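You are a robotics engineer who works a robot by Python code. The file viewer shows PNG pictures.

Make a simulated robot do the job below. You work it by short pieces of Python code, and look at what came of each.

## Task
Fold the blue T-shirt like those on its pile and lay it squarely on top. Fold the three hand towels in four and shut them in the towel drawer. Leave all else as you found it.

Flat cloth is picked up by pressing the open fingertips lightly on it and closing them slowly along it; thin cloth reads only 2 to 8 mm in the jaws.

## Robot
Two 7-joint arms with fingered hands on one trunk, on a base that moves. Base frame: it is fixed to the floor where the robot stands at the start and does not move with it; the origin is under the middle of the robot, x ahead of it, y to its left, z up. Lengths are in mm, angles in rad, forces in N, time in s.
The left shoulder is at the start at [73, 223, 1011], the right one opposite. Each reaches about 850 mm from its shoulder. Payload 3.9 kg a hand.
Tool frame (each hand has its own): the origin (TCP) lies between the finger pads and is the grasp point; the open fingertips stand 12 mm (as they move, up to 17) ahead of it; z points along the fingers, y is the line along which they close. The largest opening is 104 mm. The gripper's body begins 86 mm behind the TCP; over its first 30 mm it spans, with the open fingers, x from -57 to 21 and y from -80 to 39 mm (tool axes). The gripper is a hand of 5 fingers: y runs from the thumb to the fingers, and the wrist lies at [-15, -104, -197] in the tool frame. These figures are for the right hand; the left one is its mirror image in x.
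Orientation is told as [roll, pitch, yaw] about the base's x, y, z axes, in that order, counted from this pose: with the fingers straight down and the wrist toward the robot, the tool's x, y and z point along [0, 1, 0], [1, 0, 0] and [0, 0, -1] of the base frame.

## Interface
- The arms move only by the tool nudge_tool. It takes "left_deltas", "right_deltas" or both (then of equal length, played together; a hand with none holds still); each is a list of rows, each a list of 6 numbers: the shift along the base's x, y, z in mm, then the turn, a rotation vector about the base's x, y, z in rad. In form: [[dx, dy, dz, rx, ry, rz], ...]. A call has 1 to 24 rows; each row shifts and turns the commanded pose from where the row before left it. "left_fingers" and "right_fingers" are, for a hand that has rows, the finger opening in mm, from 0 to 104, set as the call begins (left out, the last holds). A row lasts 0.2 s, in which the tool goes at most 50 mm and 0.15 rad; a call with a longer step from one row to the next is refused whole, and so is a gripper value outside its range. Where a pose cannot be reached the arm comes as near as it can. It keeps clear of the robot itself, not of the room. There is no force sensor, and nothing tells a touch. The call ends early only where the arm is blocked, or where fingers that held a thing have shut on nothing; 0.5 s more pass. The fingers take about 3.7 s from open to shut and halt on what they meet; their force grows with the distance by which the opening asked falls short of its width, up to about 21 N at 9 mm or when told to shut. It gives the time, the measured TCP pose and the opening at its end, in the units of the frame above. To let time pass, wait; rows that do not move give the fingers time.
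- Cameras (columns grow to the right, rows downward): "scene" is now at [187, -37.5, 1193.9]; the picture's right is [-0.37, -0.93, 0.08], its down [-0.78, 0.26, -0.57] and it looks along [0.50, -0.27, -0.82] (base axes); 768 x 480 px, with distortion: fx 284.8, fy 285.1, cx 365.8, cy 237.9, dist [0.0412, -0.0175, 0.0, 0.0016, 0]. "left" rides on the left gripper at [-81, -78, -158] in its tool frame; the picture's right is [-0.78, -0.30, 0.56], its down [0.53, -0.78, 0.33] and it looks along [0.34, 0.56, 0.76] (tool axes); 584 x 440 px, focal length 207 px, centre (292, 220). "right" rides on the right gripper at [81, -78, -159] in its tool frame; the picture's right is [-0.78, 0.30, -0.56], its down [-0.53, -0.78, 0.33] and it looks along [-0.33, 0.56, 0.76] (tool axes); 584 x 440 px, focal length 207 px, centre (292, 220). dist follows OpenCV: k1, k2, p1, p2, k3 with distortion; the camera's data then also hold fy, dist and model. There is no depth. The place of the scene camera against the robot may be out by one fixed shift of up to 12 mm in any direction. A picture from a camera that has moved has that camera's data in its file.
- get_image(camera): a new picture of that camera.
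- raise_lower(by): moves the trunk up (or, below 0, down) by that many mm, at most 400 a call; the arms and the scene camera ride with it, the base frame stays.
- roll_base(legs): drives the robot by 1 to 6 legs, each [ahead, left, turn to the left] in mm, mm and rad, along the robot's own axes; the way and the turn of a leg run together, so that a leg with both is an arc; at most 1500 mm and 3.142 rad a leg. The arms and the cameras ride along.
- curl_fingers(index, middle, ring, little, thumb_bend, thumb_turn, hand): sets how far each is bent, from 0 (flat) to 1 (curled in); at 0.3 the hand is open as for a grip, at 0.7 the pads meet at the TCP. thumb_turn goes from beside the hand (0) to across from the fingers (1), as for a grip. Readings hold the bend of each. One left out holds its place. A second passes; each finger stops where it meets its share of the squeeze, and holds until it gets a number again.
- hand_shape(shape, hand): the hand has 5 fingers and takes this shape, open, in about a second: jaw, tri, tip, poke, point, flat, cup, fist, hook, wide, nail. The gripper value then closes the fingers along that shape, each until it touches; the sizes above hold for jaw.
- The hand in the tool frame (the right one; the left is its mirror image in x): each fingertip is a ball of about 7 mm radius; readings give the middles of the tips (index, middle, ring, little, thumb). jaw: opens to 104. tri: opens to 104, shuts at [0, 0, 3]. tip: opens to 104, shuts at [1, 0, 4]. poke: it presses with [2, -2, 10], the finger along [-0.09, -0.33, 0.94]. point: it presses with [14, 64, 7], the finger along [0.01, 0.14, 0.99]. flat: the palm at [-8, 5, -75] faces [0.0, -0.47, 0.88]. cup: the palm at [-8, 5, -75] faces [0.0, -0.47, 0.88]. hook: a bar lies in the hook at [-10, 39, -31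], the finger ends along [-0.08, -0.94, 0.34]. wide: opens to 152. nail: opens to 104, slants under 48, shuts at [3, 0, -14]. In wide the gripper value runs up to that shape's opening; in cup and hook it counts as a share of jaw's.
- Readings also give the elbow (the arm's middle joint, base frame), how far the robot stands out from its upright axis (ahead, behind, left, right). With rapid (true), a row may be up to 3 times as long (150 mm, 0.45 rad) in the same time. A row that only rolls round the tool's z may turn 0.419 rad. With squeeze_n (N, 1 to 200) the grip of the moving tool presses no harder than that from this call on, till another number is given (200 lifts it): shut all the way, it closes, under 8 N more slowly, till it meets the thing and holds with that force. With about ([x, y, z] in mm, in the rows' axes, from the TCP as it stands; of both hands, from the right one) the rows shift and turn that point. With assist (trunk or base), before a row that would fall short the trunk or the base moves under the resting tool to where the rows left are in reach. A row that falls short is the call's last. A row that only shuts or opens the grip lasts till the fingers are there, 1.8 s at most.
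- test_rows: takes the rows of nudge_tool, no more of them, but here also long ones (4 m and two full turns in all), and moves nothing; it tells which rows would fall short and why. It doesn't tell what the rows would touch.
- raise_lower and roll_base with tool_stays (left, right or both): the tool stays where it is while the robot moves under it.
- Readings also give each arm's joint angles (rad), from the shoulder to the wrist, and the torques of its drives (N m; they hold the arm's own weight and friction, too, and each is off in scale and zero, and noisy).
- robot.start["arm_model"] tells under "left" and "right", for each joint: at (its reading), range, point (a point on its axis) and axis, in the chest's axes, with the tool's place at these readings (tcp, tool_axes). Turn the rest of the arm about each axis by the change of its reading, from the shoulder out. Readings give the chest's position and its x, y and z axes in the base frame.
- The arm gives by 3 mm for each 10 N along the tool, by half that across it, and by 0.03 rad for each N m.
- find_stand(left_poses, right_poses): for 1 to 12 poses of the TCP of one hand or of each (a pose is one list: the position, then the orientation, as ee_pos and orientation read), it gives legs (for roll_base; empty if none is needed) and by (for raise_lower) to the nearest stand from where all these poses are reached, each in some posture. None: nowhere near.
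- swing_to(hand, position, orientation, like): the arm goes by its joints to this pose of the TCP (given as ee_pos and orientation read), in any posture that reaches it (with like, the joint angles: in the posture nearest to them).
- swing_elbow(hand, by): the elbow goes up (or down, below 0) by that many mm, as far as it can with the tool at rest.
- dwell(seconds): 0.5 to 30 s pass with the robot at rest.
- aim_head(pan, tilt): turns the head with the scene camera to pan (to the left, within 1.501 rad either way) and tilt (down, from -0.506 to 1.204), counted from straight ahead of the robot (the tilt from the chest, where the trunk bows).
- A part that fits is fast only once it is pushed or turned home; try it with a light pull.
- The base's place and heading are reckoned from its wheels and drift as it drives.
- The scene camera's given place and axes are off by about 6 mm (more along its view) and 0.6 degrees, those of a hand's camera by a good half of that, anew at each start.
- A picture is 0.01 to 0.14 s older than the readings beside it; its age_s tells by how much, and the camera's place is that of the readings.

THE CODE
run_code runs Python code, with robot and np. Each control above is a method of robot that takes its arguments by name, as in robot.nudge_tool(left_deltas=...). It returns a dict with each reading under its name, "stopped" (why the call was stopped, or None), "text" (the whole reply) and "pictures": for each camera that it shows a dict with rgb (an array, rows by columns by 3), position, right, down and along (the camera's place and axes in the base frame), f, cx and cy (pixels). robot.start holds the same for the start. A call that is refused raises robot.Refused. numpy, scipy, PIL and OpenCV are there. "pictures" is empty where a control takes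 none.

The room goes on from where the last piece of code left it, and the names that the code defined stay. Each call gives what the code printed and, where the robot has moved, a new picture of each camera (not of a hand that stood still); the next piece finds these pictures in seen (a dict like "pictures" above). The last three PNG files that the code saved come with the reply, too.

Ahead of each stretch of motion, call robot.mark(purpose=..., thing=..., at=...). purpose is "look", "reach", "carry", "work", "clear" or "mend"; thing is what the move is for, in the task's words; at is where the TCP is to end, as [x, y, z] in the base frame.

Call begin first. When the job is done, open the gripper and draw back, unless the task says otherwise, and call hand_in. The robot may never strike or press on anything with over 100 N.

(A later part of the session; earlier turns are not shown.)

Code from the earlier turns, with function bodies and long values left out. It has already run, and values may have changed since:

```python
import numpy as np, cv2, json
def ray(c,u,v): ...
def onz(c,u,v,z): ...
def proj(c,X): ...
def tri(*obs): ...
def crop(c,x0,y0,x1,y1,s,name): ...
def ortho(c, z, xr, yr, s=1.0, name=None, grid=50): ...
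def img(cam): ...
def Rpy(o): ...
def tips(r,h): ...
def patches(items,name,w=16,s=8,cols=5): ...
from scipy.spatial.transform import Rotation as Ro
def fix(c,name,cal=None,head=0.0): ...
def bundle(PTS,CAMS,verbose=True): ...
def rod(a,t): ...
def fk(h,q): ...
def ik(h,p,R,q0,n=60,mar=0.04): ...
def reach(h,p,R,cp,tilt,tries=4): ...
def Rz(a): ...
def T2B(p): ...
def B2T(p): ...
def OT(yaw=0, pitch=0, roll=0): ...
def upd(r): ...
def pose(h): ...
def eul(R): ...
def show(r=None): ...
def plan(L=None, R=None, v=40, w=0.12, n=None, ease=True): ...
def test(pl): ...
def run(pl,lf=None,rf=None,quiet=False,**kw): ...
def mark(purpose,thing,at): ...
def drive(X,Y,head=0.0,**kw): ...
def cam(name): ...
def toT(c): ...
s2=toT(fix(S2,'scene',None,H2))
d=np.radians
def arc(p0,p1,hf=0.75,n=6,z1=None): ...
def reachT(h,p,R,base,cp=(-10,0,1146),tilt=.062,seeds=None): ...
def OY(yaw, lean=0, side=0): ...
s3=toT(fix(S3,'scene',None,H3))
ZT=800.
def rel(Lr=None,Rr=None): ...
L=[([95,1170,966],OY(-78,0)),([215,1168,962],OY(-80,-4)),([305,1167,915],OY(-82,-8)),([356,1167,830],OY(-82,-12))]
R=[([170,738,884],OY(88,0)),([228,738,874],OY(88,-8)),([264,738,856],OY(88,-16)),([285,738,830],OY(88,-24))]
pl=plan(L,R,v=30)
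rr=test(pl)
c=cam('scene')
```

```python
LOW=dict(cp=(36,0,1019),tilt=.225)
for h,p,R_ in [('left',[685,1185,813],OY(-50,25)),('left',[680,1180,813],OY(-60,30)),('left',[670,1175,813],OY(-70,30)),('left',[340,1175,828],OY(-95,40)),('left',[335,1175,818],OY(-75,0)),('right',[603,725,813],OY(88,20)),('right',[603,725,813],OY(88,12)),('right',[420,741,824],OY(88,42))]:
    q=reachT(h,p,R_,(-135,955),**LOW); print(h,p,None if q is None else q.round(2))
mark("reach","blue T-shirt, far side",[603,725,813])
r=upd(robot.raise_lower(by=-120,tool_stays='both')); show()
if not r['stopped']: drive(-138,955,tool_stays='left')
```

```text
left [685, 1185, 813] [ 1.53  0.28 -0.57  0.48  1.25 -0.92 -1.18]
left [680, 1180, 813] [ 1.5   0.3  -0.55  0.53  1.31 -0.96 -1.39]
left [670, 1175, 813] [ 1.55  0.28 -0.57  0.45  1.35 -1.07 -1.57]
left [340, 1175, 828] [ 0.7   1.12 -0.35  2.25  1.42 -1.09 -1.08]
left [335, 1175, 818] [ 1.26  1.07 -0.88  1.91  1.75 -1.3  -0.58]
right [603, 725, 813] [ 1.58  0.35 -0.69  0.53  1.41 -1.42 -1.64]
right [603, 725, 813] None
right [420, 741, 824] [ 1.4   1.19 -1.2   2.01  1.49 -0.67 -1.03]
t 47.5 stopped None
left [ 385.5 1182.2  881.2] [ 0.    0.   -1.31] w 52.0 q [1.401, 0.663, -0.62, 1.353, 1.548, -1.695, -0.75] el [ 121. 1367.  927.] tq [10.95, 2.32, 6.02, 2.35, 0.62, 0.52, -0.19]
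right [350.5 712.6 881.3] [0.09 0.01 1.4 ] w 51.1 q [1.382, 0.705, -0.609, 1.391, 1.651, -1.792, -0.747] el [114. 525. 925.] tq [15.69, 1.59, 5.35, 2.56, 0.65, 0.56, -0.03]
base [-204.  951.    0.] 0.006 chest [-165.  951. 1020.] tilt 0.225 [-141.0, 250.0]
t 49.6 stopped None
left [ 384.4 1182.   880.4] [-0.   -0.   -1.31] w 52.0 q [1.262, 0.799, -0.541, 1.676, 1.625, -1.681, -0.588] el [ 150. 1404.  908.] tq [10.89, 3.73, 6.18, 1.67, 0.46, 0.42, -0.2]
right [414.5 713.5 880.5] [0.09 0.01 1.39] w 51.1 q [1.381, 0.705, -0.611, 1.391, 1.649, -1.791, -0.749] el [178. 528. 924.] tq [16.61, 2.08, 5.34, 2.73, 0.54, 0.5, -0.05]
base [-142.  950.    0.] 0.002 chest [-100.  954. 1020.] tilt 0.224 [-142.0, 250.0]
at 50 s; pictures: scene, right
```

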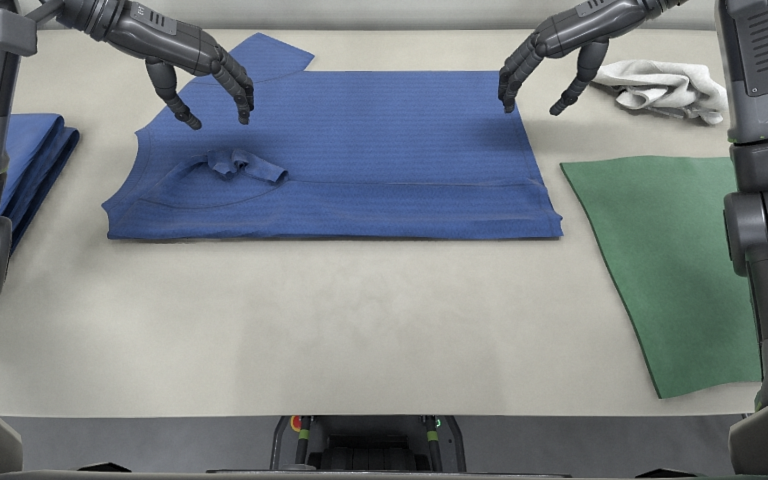

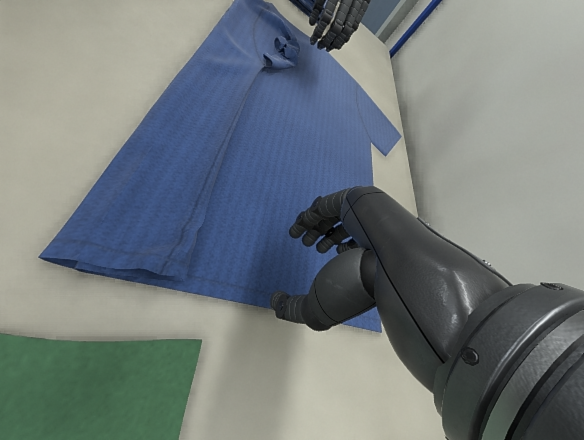

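```python
r=upd(robot.swing_elbow(hand='left',by=70)); show()
c=cam('scene');ortho(c,ZT+3,(50,780),(600,1500),1.3,'a.png',50)
cl=cam('left'); crop(cl,280,150,450,380,4,'b.png')
```

```text
t 51.0 stopped None
left [ 384.8 1182.4  880. ] [-0.   -0.   -1.31] w 52.0 q [1.545, 0.981, -1.019, 1.672, 1.855, -1.408, -0.637] el [ 129. 1440.  976.] tq [9.45, 2.27, 7.6, 0.93, 0.6, 0.45, -0.1]
right [415.3 713.8 879.5] [0.09 0.01 1.39] w 51.1 q [1.377, 0.703, -0.613, 1.386, 1.648, -1.789, -0.752] el [178. 528. 925.] tq [17.05, 2.26, 5.79, 2.86, 0.7, 0.4, 0.05]
base [-142.  950.    0.] 0.002 chest [-100.  954. 1022.] tilt 0.223 [-142.0, 250.0]
at 51 s; pictures: scene, a.png, b.png
```

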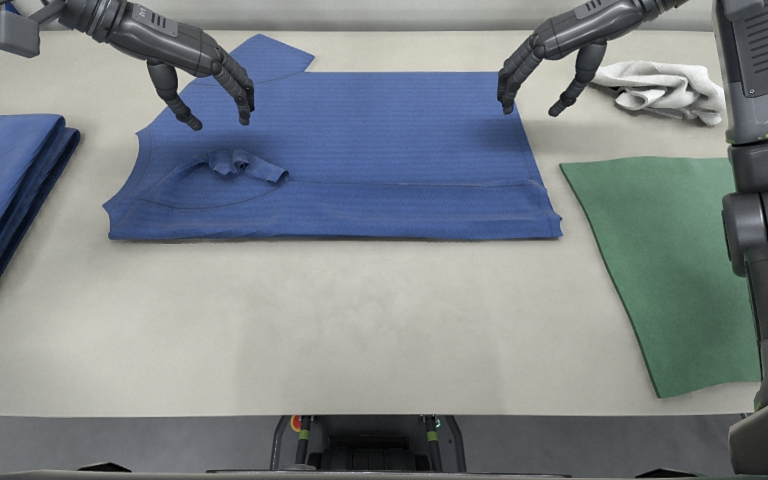

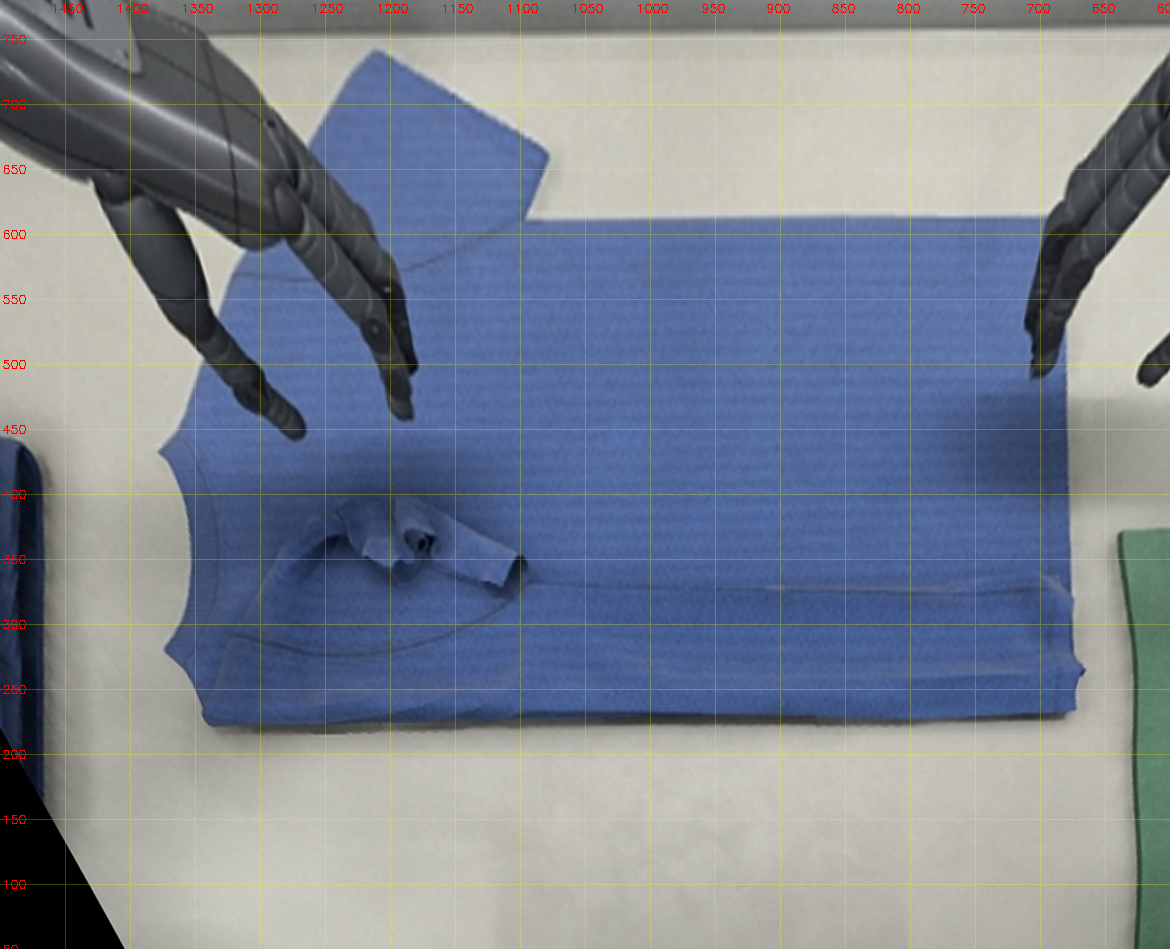

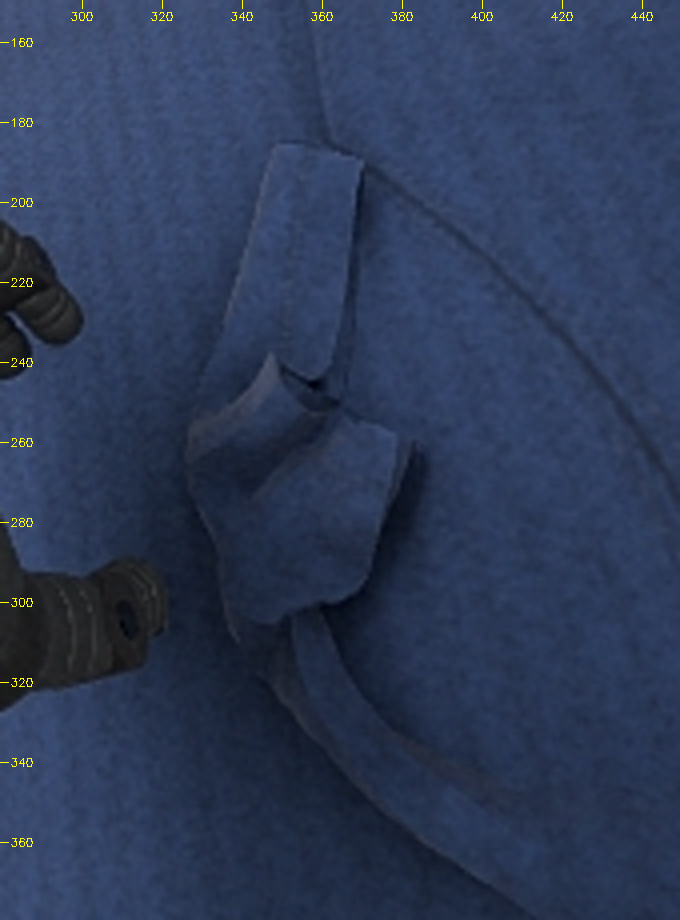

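```python
mark("work","blue T-shirt, smooth the near sleeve",[470,1178,818])
L=[([312,1176,840],OY(-62,0)),([308,1175,818.5],OY(-60,0)),([380,1176,818],OY(-60,0)),([470,1178,818],OY(-60,3))]
pl=plan(L,None,v=20); rr=test(pl)
r=run(pl)
mark("reach","blue T-shirt, far sleeve and hem corner",[603,725,813])
pl=plan([([530,1180,850],OY(-58,12)),([660,1185,860],OY(-55,28))],[([500,718,875],OY(85,14)),([592,724,860],OY(88,22))],v=35); rr=test(pl)
if 'every row' in rr['text']: r=run(pl)
c=cam('scene');ortho(c,ZT+3,(50,780),(600,1500),1.3,'a.png',50);
```

```text
N 16 every row is in reach
left fingertips at the last pose, as now bent (base frame): [[934.0, 685.0, 815.0], [947.0, 695.0, 816.0], [962.0, 704.0, 821.0], [973.0, 710.0, 833.0], [899.0, 742.0, 815.0]]
t 54.6 stopped None
left [ 470.3 1177.5  818.6] [ 0.04 -0.03 -1.05] w 52.4 q [1.489, 0.864, -1.093, 1.484, 1.646, -1.18, -0.543] el [ 156. 1415.  954.] tq [10.74, 3.24, 8.4, 1.53, 0.18, 0.69, -0.11]
right [415.2 713.6 879.9] [0.09 0.01 1.39] w 51.1 q [1.381, 0.703, -0.611, 1.389, 1.649, -1.791, -0.749] el [178. 528. 924.] tq [15.84, 2.71, 5.63, 3.1, 0.72, 0.42, 0.02]
base [-142.  950.    0.] 0.002 chest [-100.  954. 1020.] tilt 0.224 [-142.0, 250.0]
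N 8 every row is in reach
left fingertips at the last pose, as now bent (base frame): [[1124.0, 713.0, 863.0], [1136.0, 724.0, 870.0], [1145.0, 734.0, 880.0], [1150.0, 741.0, 897.0], [1088.0, 768.0, 848.0]]
right fingertips at the last pose, as now bent (base frame): [[1081.0, 309.0, 855.0], [1096.0, 310.0, 861.0], [1110.0, 311.0, 870.0], [1120.0, 315.0, 888.0], [1090.0, 243.0, 857.0]]
t 57.5 stopped None
left [ 659.6 1185.   859.4] [ 0.42 -0.27 -1.02] w 51.9 q [1.587, 0.52, -1.014, 0.834, 1.574, -0.864, -1.012] el [ 226. 1325.  963.] tq [14.18, 1.74, 5.85, 3.07, 0.48, 0.7, -0.09]
right [591.9 724.4 859.9] [-0.38 -0.01  1.54] w 51.1 q [1.567, 0.424, -0.661, 0.759, 1.407, -1.47, -1.499] el [236. 607. 960.] tq [20.02, 1.14, 4.36, 4.67, 0.81, 0.42, 0.02]
base [-142.  950.    0.] 0.002 chest [ -98.  954. 1020.] tilt 0.226 [-142.0, 250.0]
at 58 s; pictures: scene, right, left, a.png
```

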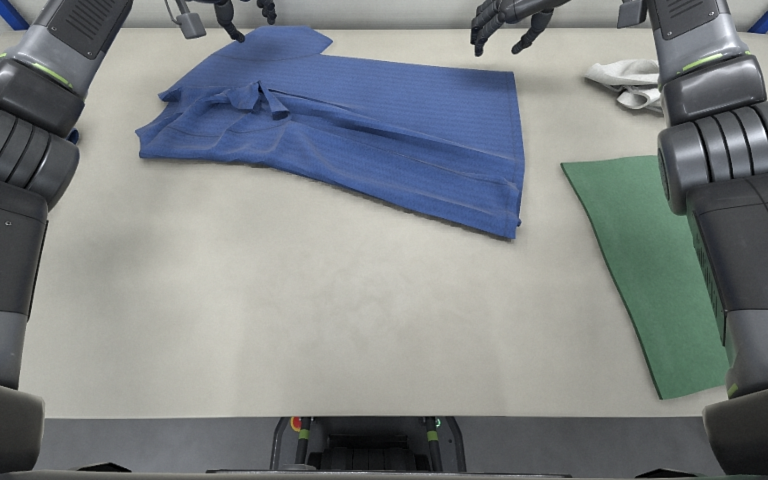

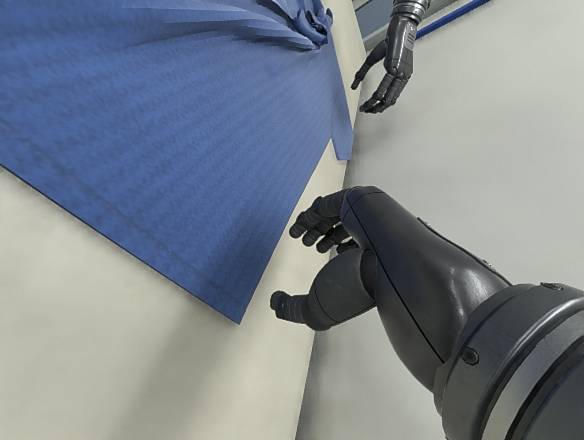

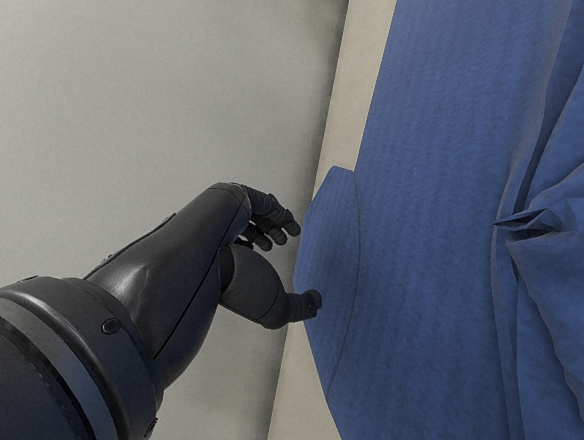

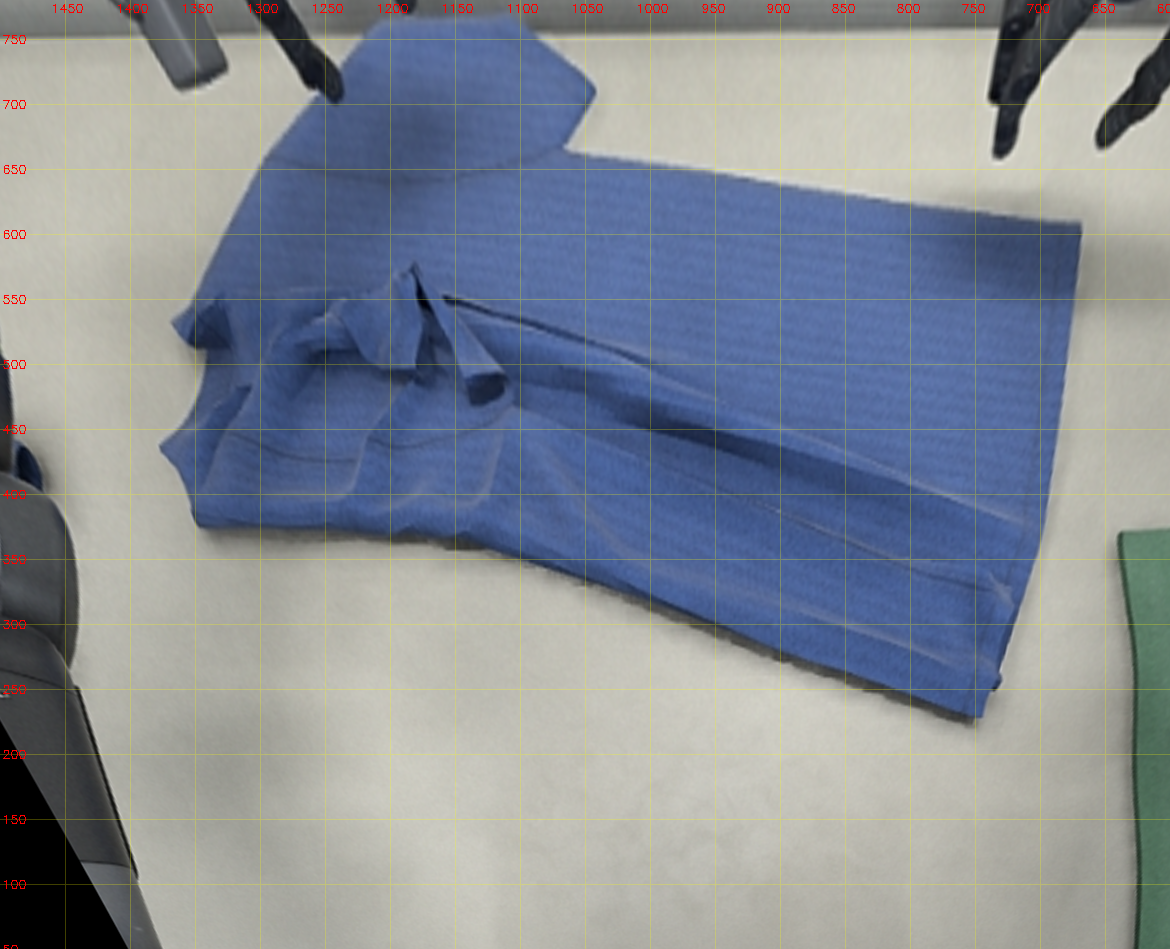

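```python
mark("mend","blue T-shirt, draw it back straight",[155,730,815])
pl=plan([([398,1285,885],OY(-85,0))],[([268,795,885],OY(72,0))]); rr=test(pl)
if 'every row' in rr['text']:
    r=run(pl)
    r=upd(robot.raise_lower(by=120,tool_stays='both')); show()
    test(plan([([398,1285,814],OY(-85)),([150,1272,814],OY(-88))],[([268,795,814],OY(72)),([155,730,814],OY(88))]))
    c=cam('scene');ortho(c,ZT+3,(50,780),(600,1500),1.3,'a.png',50);
```

```text
N 10 every row is in reach
left fingertips at the last pose, as now bent (base frame): [[837.0, 781.0, 881.0], [854.0, 784.0, 881.0], [870.0, 786.0, 885.0], [884.0, 787.0, 897.0], [830.0, 848.0, 882.0]]
right fingertips at the last pose, as now bent (base frame): [[758.0, 347.0, 881.0], [775.0, 343.0, 881.0], [790.0, 340.0, 884.0], [807.0, 339.0, 897.0], [750.0, 280.0, 883.0]]
t 60.0 stopped None
left [ 397.3 1284.2  885.2] [-0.   -0.01 -1.48] w 51.9 q [1.567, 1.019, -0.979, 1.36, 1.967, -1.649, -1.07] el [ 121. 1448.  981.] tq [10.18, 2.52, 7.26, 1.01, 0.79, 0.14, -0.19]
right [267.3 794.5 885.7] [0.   0.   1.26] w 51.1 q [1.162, 0.867, -0.503, 2.203, 1.635, -1.602, -0.117] el [124. 487. 897.] tq [11.75, 2.74, 4.81, 0.47, 0.24, 0.68, 0.07]
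base [-142.  950.    0.] 0.002 chest [-100.  955. 1020.] tilt 0.224 [-142.0, 250.0]
t 62.4 stopped None
left [ 398.  1284.4  884.7] [-0.   -0.01 -1.48] w 51.9 q [1.269, 0.894, -1.105, 1.117, 1.922, -1.461, -1.328] el [ 101. 1422. 1072.] tq [11.29, 5.12, 7.64, 1.98, 0.85, -0.02, -0.15]
right [268.1 794.9 884.9] [0.   0.   1.26] w 51.1 q [0.766, 0.867, -0.665, 2.04, 1.41, -1.342, -0.393] el [ 46. 489. 983.] tq [11.78, 4.62, 6.64, 3.19, 0.48, 0.61, 0.04]
base [-142.  950.    0.] 0.002 chest [-146.  955. 1144.] tilt 0.066 [-262.0, 130.0]
N 11 every row is in reach
left fingertips at the last pose, as now bent (base frame): [[590.0, 743.0, 810.0], [606.0, 745.0, 811.0], [623.0, 747.0, 815.0], [637.0, 746.0, 827.0], [586.0, 810.0, 812.0]]
right fingertips at the last pose, as now bent (base frame): [[643.0, 270.0, 811.0], [660.0, 271.0, 811.0], [676.0, 272.0, 814.0], [692.0, 276.0, 827.0], [654.0, 203.0, 811.0]]
at 62 s; pictures: scene, right, left, a.png
```

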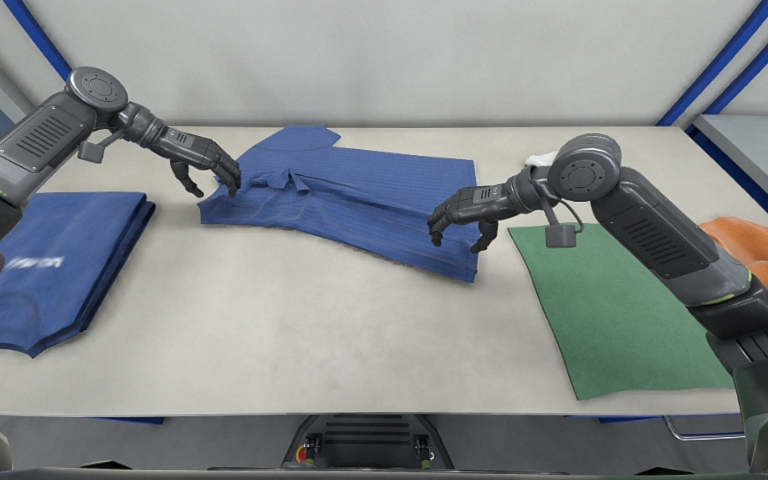

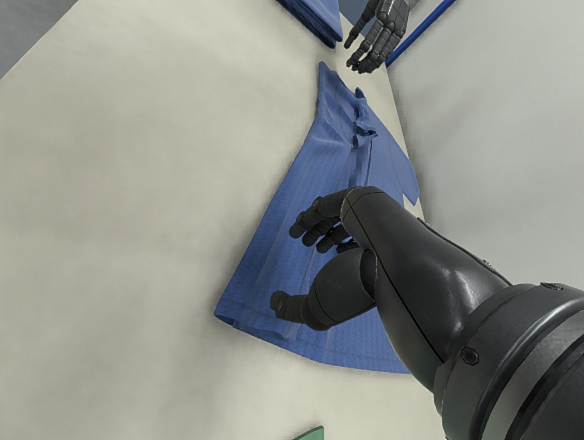

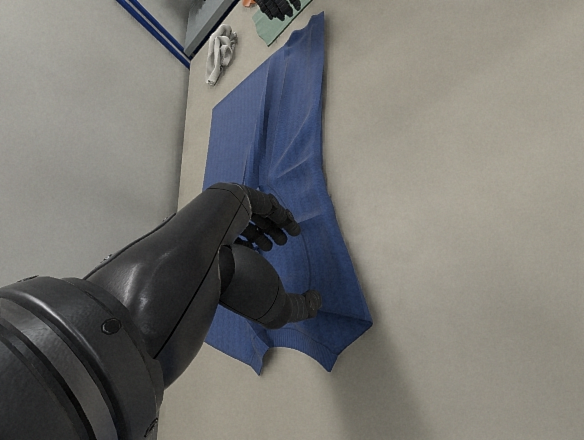

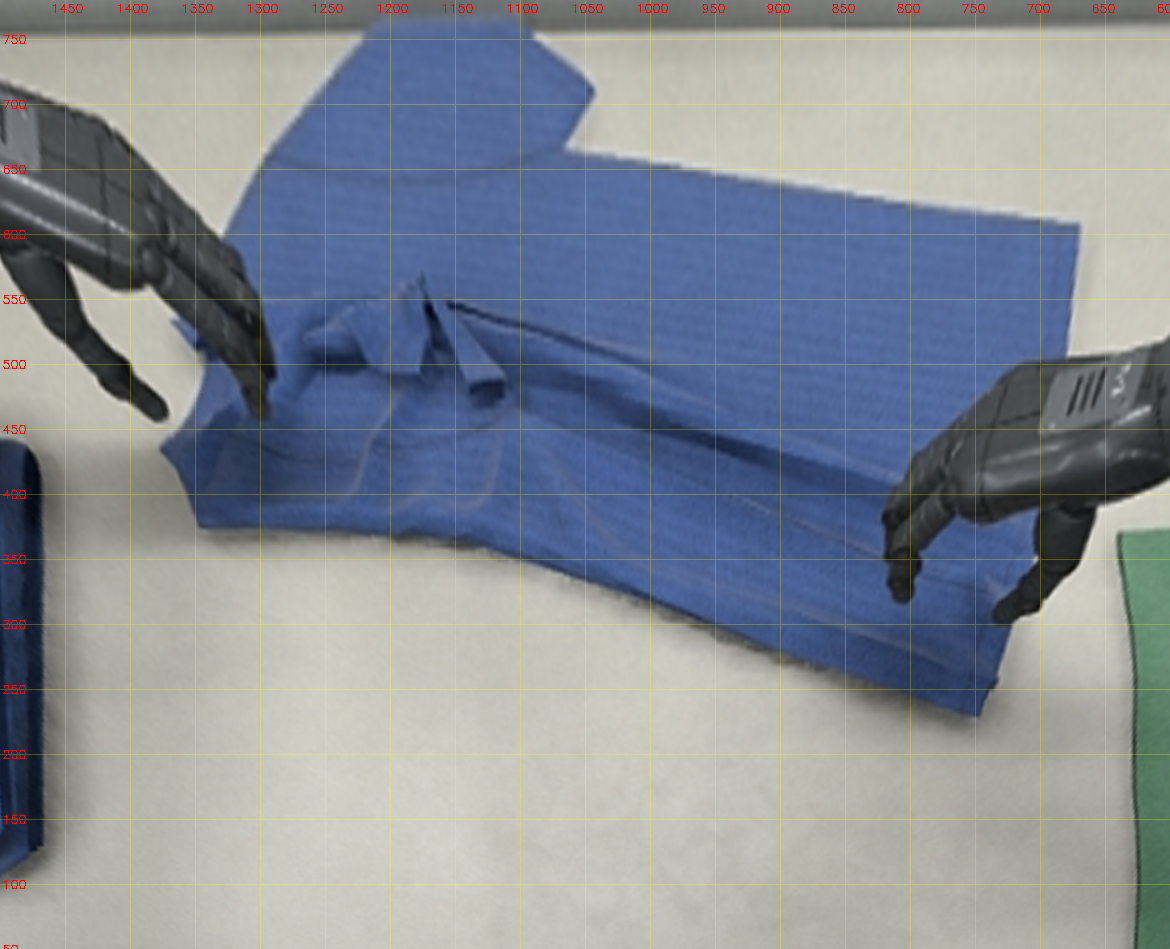

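```python
r=run(plan([([398,1286,826],OY(-85)),([398,1286,813.5],OY(-85))],[([266,795,826],OY(72)),([266,795,813.5],OY(72))],v=16))
r=run(plan([([270,1290,813.5],OY(-88)),([150,1283,813.5],OY(-90))],[([235,757,813.5],OY(83)),([153,740,813.5],OY(90))],v=22))
c=cam('scene');ortho(c,ZT+3,(50,780),(600,1500),1.3,'a.png',50);
```

```text
t 64.0 stopped None
left [ 397.3 1286.2  816.4] [ 0.01  0.01 -1.48] w 52.0 q [1.154, 0.85, -1.098, 1.044, 1.888, -1.375, -1.442] el [ 101. 1412. 1044.] tq [8.99, 4.73, 5.21, 1.96, 0.41, 0.02, -0.18]
right [265.2 795.  815.3] [-0.01 -0.    1.26] w 51.4 q [0.627, 0.859, -0.712, 1.984, 1.312, -1.199, -0.496] el [ 24. 492. 961.] tq [9.21, 5.56, 5.05, 3.22, 0.23, 0.3, 0.0]
base [-142.  950.    0.] 0.002 chest [-147.  955. 1144.] tilt 0.065 [-262.0, 130.0]
t 67.2 stopped None
left [ 151.  1282.4  815.3] [ 0.   -0.   -1.57] w 52.9 q [0.756, 1.555, -1.138, 2.018, 2.058, -0.958, -1.419] el [ -86. 1504. 1132.] tq [1.9, 9.06, 3.09, 1.1, 0.08, -0.77, -0.22]
right [152.6 739.9 815. ] [-0.01 -0.    1.57] w 52.6 q [0.361, 1.203, -0.618, 2.206, 1.599, -1.1, -0.89] el [ -55.  429. 1027.] tq [5.41, 7.56, 3.96, 2.13, 0.48, -0.14, 0.06]
base [-142.  950.    0.] 0.002 chest [-149.  954. 1147.] tilt 0.061 [-262.0, 130.0]
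at 67 s; pictures: scene, right, left, a.png
```

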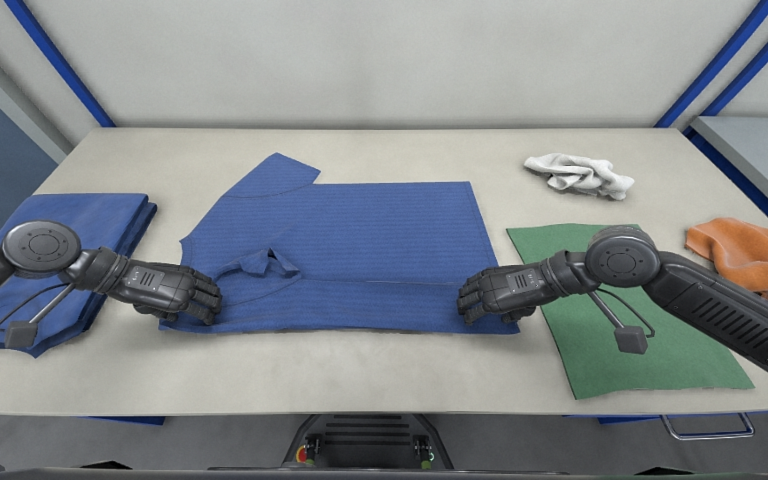

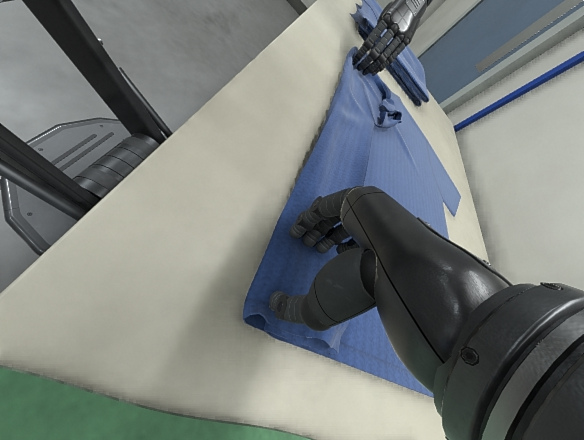

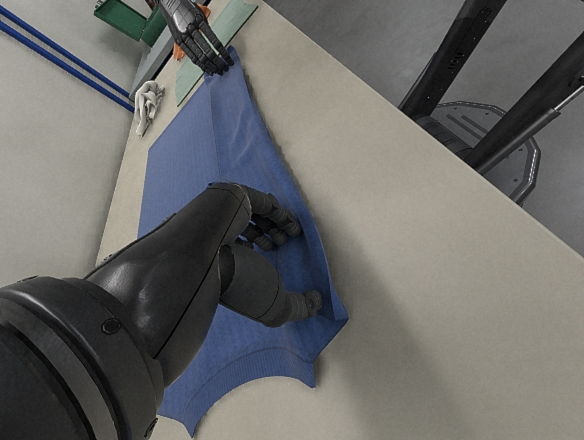

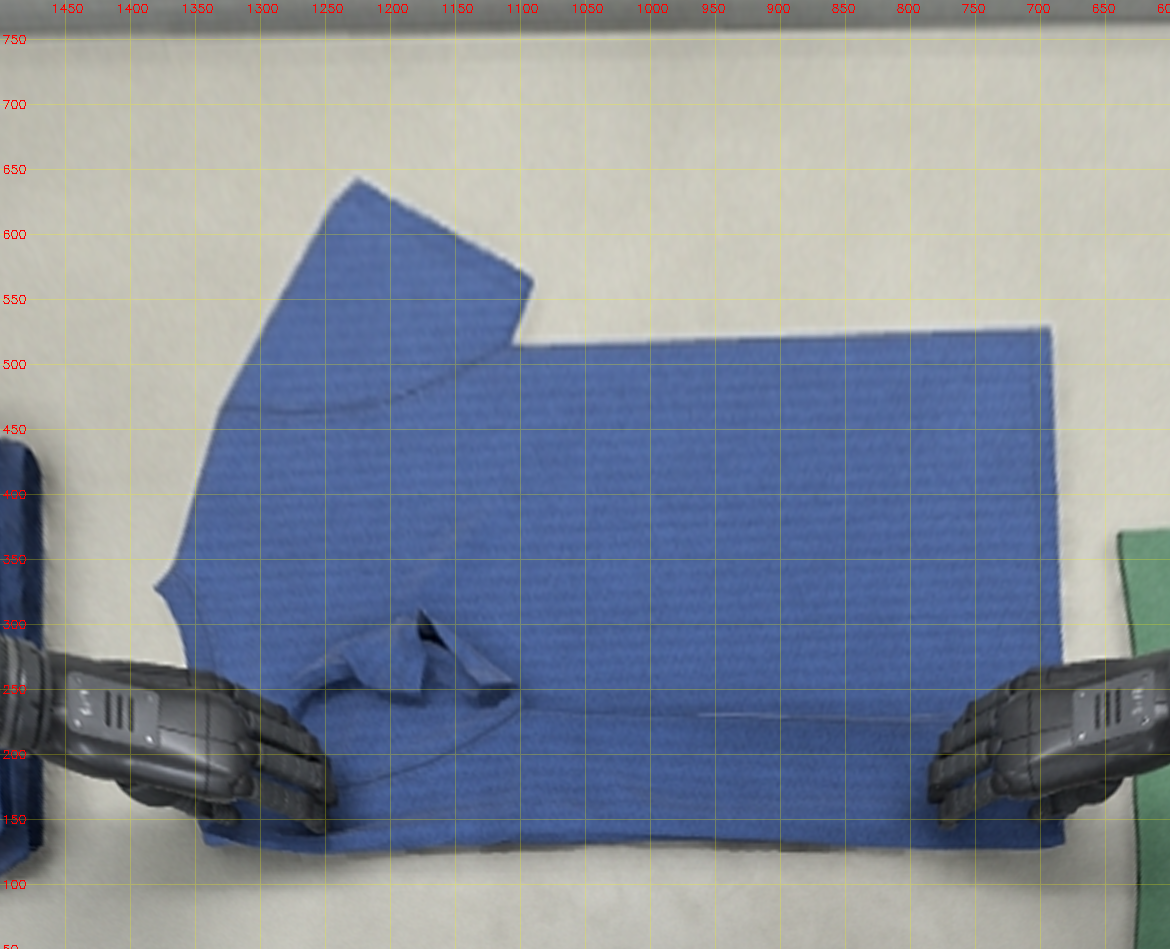

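```python
B=(-142,950)
for h,p,R_ in [('left',[555,1232,812],OY(-33)),('left',[560,1232,812],OY(-33)),('left',[135,1232,830],OY(-110,30)),('left',[135,1232,830],OY(-130,20)),('right',[455,736,812],OY(90)),('right',[245,750,825],OY(90,35))]:
    q=reachT(h,p,R_,B); print(h,p,None if q is None else q.round(2))
pl=rel([[-11,0,0]]*5,[[-12,0,0]]*5); rr=test(pl)
if 'every row' in rr['text']:
    r=run(pl,quiet=True)
    mark("reach","blue T-shirt, far sleeve and hem corner",[455,736,812])
    pL=pose('left')[0];pR=pose('right')[0]
    pl=plan([(pL+[2,0,25],OY(-90)),([220,1265,895],OY(-70)),([530,1235,868],OY(-35))],[(pR+[2,0,25],OY(90)),([200,738,885],OY(90)),([445,736,865],OY(90))],v=42)
    rr=test(pl)
    if 'every row' in rr['text']: r=run(pl)
    c=cam('scene');ortho(c,ZT+3,(0,730),(600,1500),1.3,'a.png',50);
```

```text
left [555, 1232, 812] [ 1.29  0.44 -1.1   0.54  1.53 -0.92 -0.68]
left [560, 1232, 812] [ 1.3   0.41 -1.09  0.47  1.54 -0.93 -0.72]
left [135, 1232, 830] [ 0.69  1.7  -1.21  2.38  1.69 -0.55 -1.64]
left [135, 1232, 830] [ 0.8   1.49 -1.1   2.27  1.74 -1.09 -1.72]
right [455, 736, 812] [ 1.17  0.4  -0.78  0.69  1.49 -1.51 -1.48]
right [245, 750, 825] [ 0.26  1.16 -0.58  2.25  1.13 -0.7  -0.98]
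N 5 every row is in reach
left fingertips at the last pose, as now bent (base frame): [[533.0, 748.0, 807.0], [550.0, 750.0, 807.0], [567.0, 751.0, 811.0], [581.0, 750.0, 823.0], [533.0, 816.0, 808.0]]
right fingertips at the last pose, as now bent (base frame): [[580.0, 273.0, 808.0], [597.0, 275.0, 808.0], [613.0, 277.0, 811.0], [629.0, 281.0, 824.0], [593.0, 207.0, 809.0]]
N 13 every row is in reach
left fingertips at the last pose, as now bent (base frame): [[999.0, 758.0, 860.0], [1007.0, 773.0, 860.0], [1017.0, 787.0, 864.0], [1025.0, 799.0, 876.0], [943.0, 796.0, 861.0]]
right fingertips at the last pose, as now bent (base frame): [[931.0, 305.0, 859.0], [948.0, 307.0, 858.0], [964.0, 309.0, 861.0], [980.0, 313.0, 874.0], [944.0, 239.0, 859.0]]
t 72.3 stopped None
left [ 529.6 1235.3  865.2] [-0.01  0.01 -0.61] w 51.8 q [1.264, 0.627, -1.035, 0.937, 1.417, -1.051, -0.454] el [ 153. 1355. 1054.] tq [12.27, 3.4, 6.51, 2.55, 0.37, 0.62, -0.28]
right [446.4 736.3 862.8] [0.01 0.   1.57] w 52.4 q [1.169, 0.487, -0.749, 0.916, 1.513, -1.592, -1.312] el [ 162.  590. 1025.] tq [18.26, 2.11, 4.71, 4.68, 0.73, 0.27, 0.05]
base [-142.  950.    0.] 0.002 chest [-145.  955. 1146.] tilt 0.065 [-262.0, 130.0]
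at 72 s; pictures: scene, right, left, a.png
```

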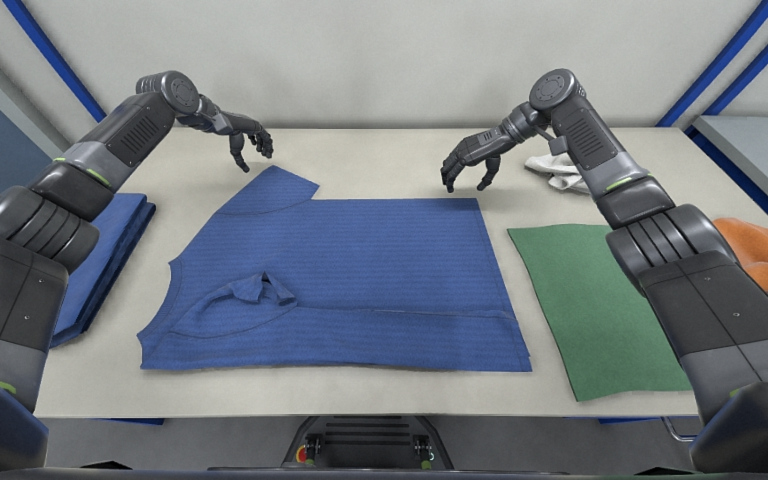

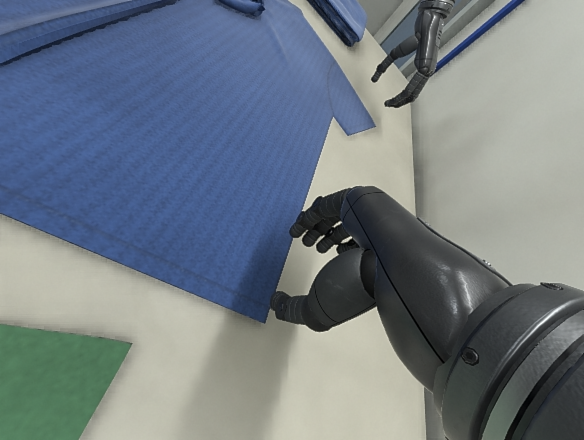

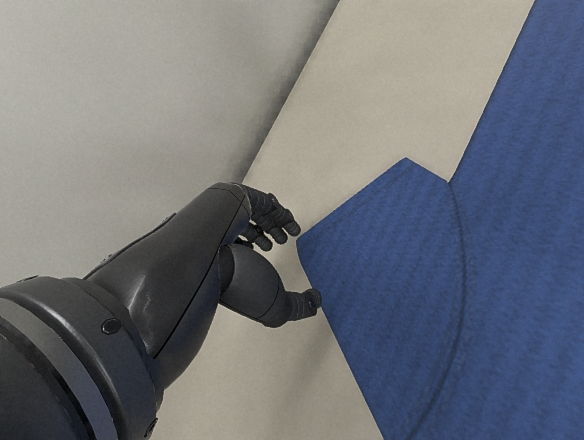

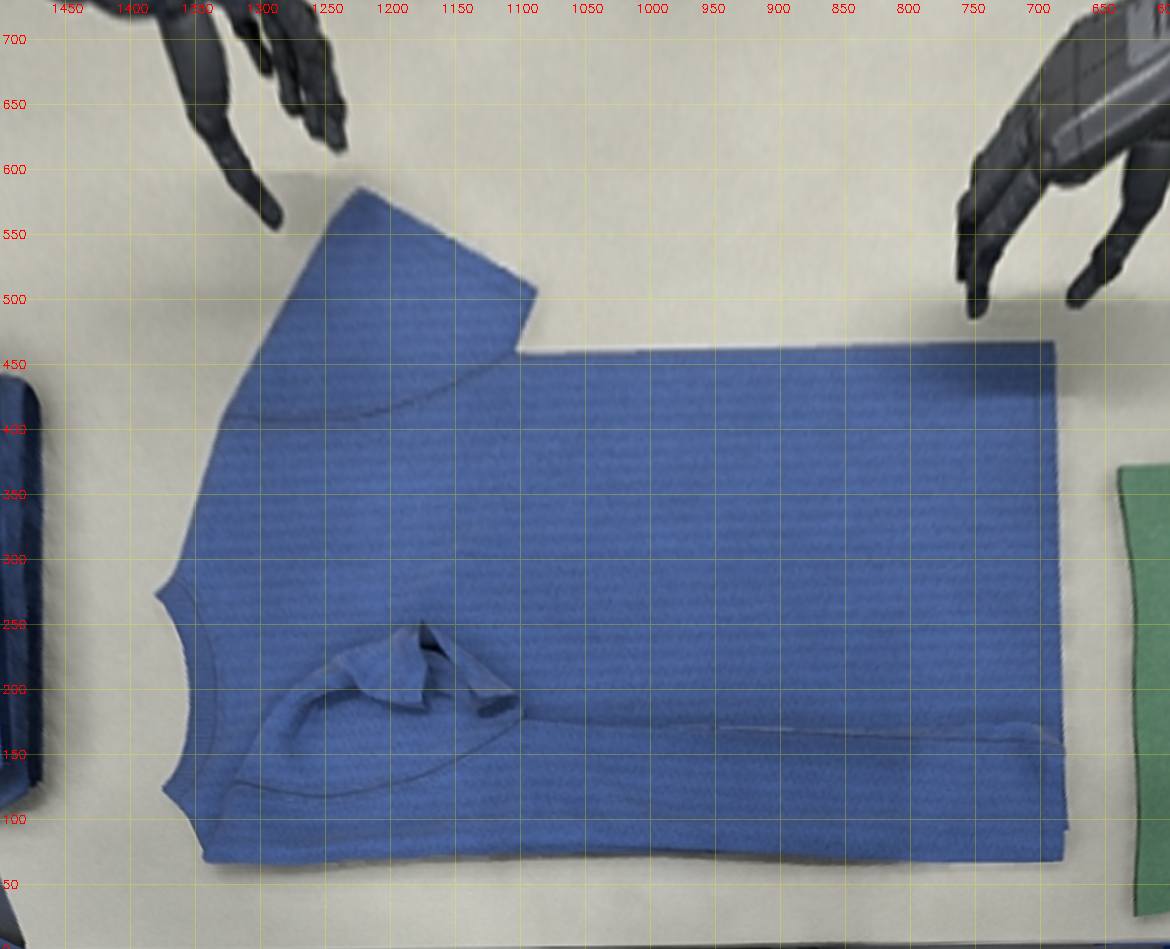

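```python
def OR(yaw,roll=0,tilt=0): # roll about the closing axis (+: fingers toward tool +x), tilt about tool x (+: thumb lower)
    return OT(d(yaw))@Ro.from_euler('y',d(roll)).as_matrix()@Ro.from_euler('x',-d(tilt)).as_matrix()
RL=OR(-74,20,3)
ft=np.array([[-6.5,27,4.1],[10.8,27,3.6],[0,-27,2.9]]); print((ft@RL.T).round(1))
cl=cam('left'); print(onz(cl,296,242,802.5),onz(cl,406,157,802.5)); cr=cam('right'); print(onz(cr,265,323,802.5))
Lg=np.array([555,1220,811.]);Rg=np.array([447,733,811.])
pl=plan([(Lg+[0,0,16],RL),(Lg,RL)],[(Rg+[0,0,16],OY(90)),(Rg,OY(90))],v=14); rr=test(pl)
if 'every row' in rr['text']:
    r=run(pl,lf=41)
    for h in('left','right'): print(B2T(tips(r,h)).round(1))
```

```text
[[  2.5 -27.6  -4.7]
 [ 18.  -23.1   1.6]
 [ -6.   26.2  -4. ]]
[ 584.71  1225.816  802.5  ] [ 507.423 1085.322  802.5  ]
[470.124 688.498 802.5  ]
N 9 every row is in reach
left fingertips at the last pose, as now bent (base frame): [[1008.0, 734.0, 806.0], [1023.0, 739.0, 812.0], [1037.0, 745.0, 821.0], [1045.0, 747.0, 837.0], [989.0, 799.0, 805.0]]
right fingertips at the last pose, as now bent (base frame): [[932.0, 302.0, 807.0], [949.0, 304.0, 807.0], [965.0, 305.0, 810.0], [981.0, 310.0, 823.0], [945.0, 236.0, 808.0]]
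t 74.6 stopped None
left [ 555.9 1219.7  815.4] [ 0.36 -0.06 -1.31] w 40.6 q [1.204, 0.456, -0.878, 0.593, 1.627, -1.058, -1.604] el [ 172. 1308. 1031.] tq [10.19, 1.4, 2.08, 2.37, 0.07, -0.04, -0.29]
right [446.4 732.5 813.2] [-0.    0.    1.57] w 52.4 q [1.11, 0.459, -0.749, 0.831, 1.489, -1.522, -1.417] el [ 158.  597. 1008.] tq [16.5, 1.11, 3.43, 3.03, 0.48, 0.07, -0.07]
base [-142.  950.    0.] 0.002 chest [-147.  954. 1146.] tilt 0.063 [-262.0, 130.0]
[[ 558.7 1191.9  811.2]
 [ 574.2 1196.6  816.5]
 [ 588.2 1199.5  827.1]
 [ 597.2 1201.   843. ]
 [ 550.5 1247.7  811.8]]
[[440.3 766.  809.8]
 [457.6 765.  809.7]
 [472.9 765.5 812.7]
 [489.6 768.  825.3]
 [447.4 697.9 810.3]]
at 75 s; pictures: scene, right, left
```

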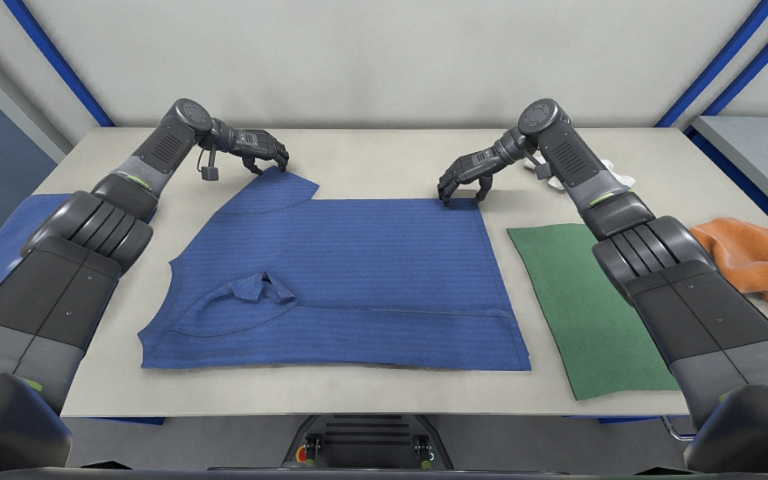

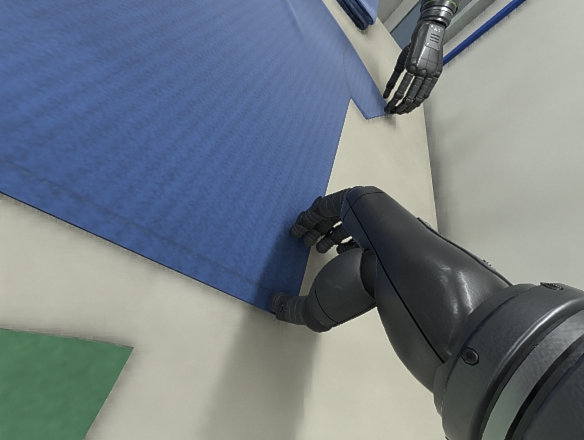

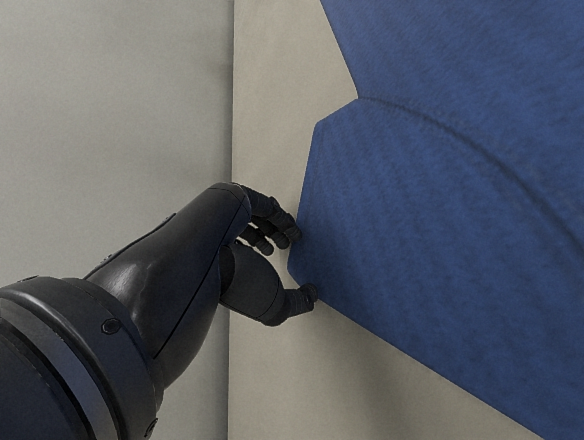

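```python
mark("work","blue T-shirt, fold the far side over",[223,754,826])
Lr=[[-0.5,0,0.5]]+[[-0.5,0,0]]*8+[[0,0,0]]*2
Rr=[[0,2.3,0]]*9+[[0,0,0]]*2
r=run(rel(Lr,Rr),lf=0,rf=0,quiet=True)
for h in('left','right'): print(r[h+'_fingertips'],r[h+'_bend'])
pL=pose('left')[0];pR=pose('right')[0]
aL=arc(pL,[165,1218,835],hf=.8,n=8);aR=arc(pR,[238,754,828],hf=.8,n=8)
yl=[OR(-74-30*(i+1)/8,20+20*(i+1)/8,0) for i in range(8)]; yr=[OR(90,-32*(i+1)/8) for i in range(8)]
test(plan(list(zip(aL,yl)),list(zip(aR,yr)),v=28))
r=run(plan(list(zip(aL[:3],yl[:3])),list(zip(aR[:3],yr[:3])),v=28))
for h in('left','right'): print(r[h+'_fingertips'],r[h+'_bend'])
```

```text
[[-2.0, 6.0, 4.7], [13.1, 1.0, 5.2], [27.7, 0.3, -1.0], [43.3, 1.5, -12.2], [1.3, -7.2, 3.0]] [0.67, 0.71, 0.72, 0.71, 0.7, 1.0]
[[7.2, 4.2, 5.1], [-11.1, 2.7, 4.3], [-27.6, 0.4, 0.2], [-42.7, 0.5, -12.7], [0.6, -9.9, 3.6]] [0.7, 0.71, 0.72, 0.72, 0.7, 1.0]
N 23 every row is in reach
left fingertips at the last pose, as now bent (base frame): [[613.0, 719.0, 825.0], [625.0, 722.0, 835.0], [633.0, 722.0, 848.0], [637.0, 720.0, 867.0], [615.0, 732.0, 829.0]]
right fingertips at the last pose, as now bent (base frame): [[729.0, 275.0, 817.0], [744.0, 274.0, 828.0], [755.0, 272.0, 839.0], [762.0, 274.0, 858.0], [735.0, 261.0, 823.0]]
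t 80.2 stopped None
left [ 431.8 1219.9  959.4] [ 0.47  0.   -1.48] w 0.0 q [1.164, 0.96, -0.895, 1.574, 1.641, -1.14, -1.187] el [  76. 1436. 1067.] tq [10.4, 4.59, 7.99, 1.72, 0.55, 0.59, -0.21]
right [382.3 753.7 892.2] [-0.2  -0.    1.57] w 0.0 q [0.944, 0.73, -0.677, 1.566, 1.511, -1.419, -1.079] el [ 96. 522. 998.] tq [15.54, 3.37, 6.72, 2.93, 0.67, 0.4, 0.02]
base [-142.  950.    0.] 0.002 chest [-147.  955. 1148.] tilt 0.063 [-262.0, 130.0]
[[-2.0, 6.0, 4.7], [13.1, 1.0, 5.2], [27.7, 0.3, -1.0], [43.3, 1.5, -12.2], [1.3, -7.2, 3.0]] [0.67, 0.71, 0.72, 0.71, 0.7, 1.0]
[[5.6, 5.3, 4.4], [-11.4, 3.3, 3.2], [-27.6, 0.4, 0.2], [-42.7, 0.5, -12.7], [-1.3, -8.1, 3.3]] [0.69, 0.71, 0.72, 0.72, 0.7, 1.0]
at 80 s; pictures: scene, right, left
```

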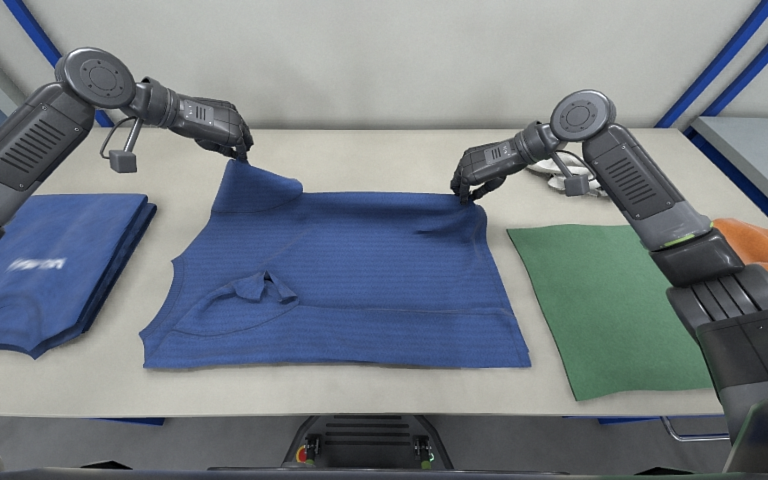

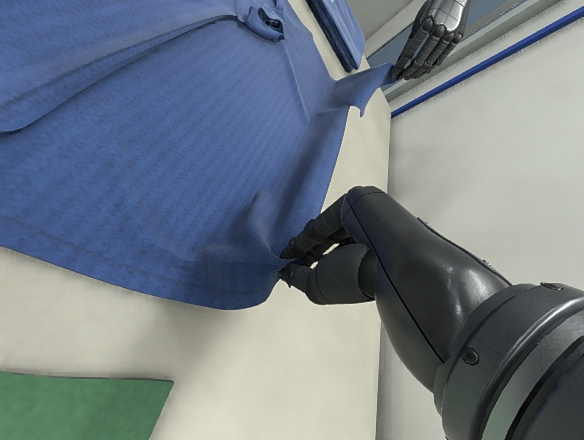

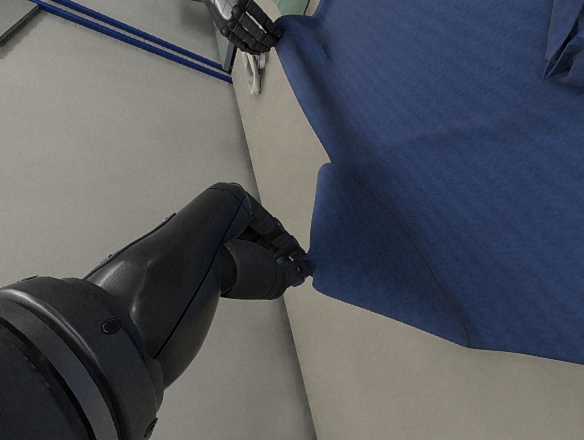

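```python
r=run(plan(list(zip(aL[3:],yl[3:])),list(zip(aR[3:],yr[3:])),v=30))
c=cam('scene');ortho(c,ZT+3,(0,600),(600,1500),1.3,'a.png',50);
```

```text
t 84.8 stopped None
left [ 165.5 1218.4  834.8] [ 0.69  0.   -1.82] w 0.0 q [0.761, 1.691, -1.382, 2.304, 2.264, -0.319, -2.276] el [-118. 1505. 1163.] tq [2.94, 9.49, 5.18, 2.17, 0.34, -0.01, -0.14]
right [238.5 753.3 828.6] [-0.56 -0.    1.58] w 0.0 q [0.253, 1.169, -0.557, 2.264, 1.185, -0.752, -0.984] el [ -66.  434. 1014.] tq [7.27, 7.36, 5.45, 3.39, 0.25, 0.74, -0.01]
base [-142.  950.    0.] 0.002 chest [-149.  955. 1147.] tilt 0.061 [-262.0, 130.0]
at 85 s; pictures: scene, right, left, a.png
```

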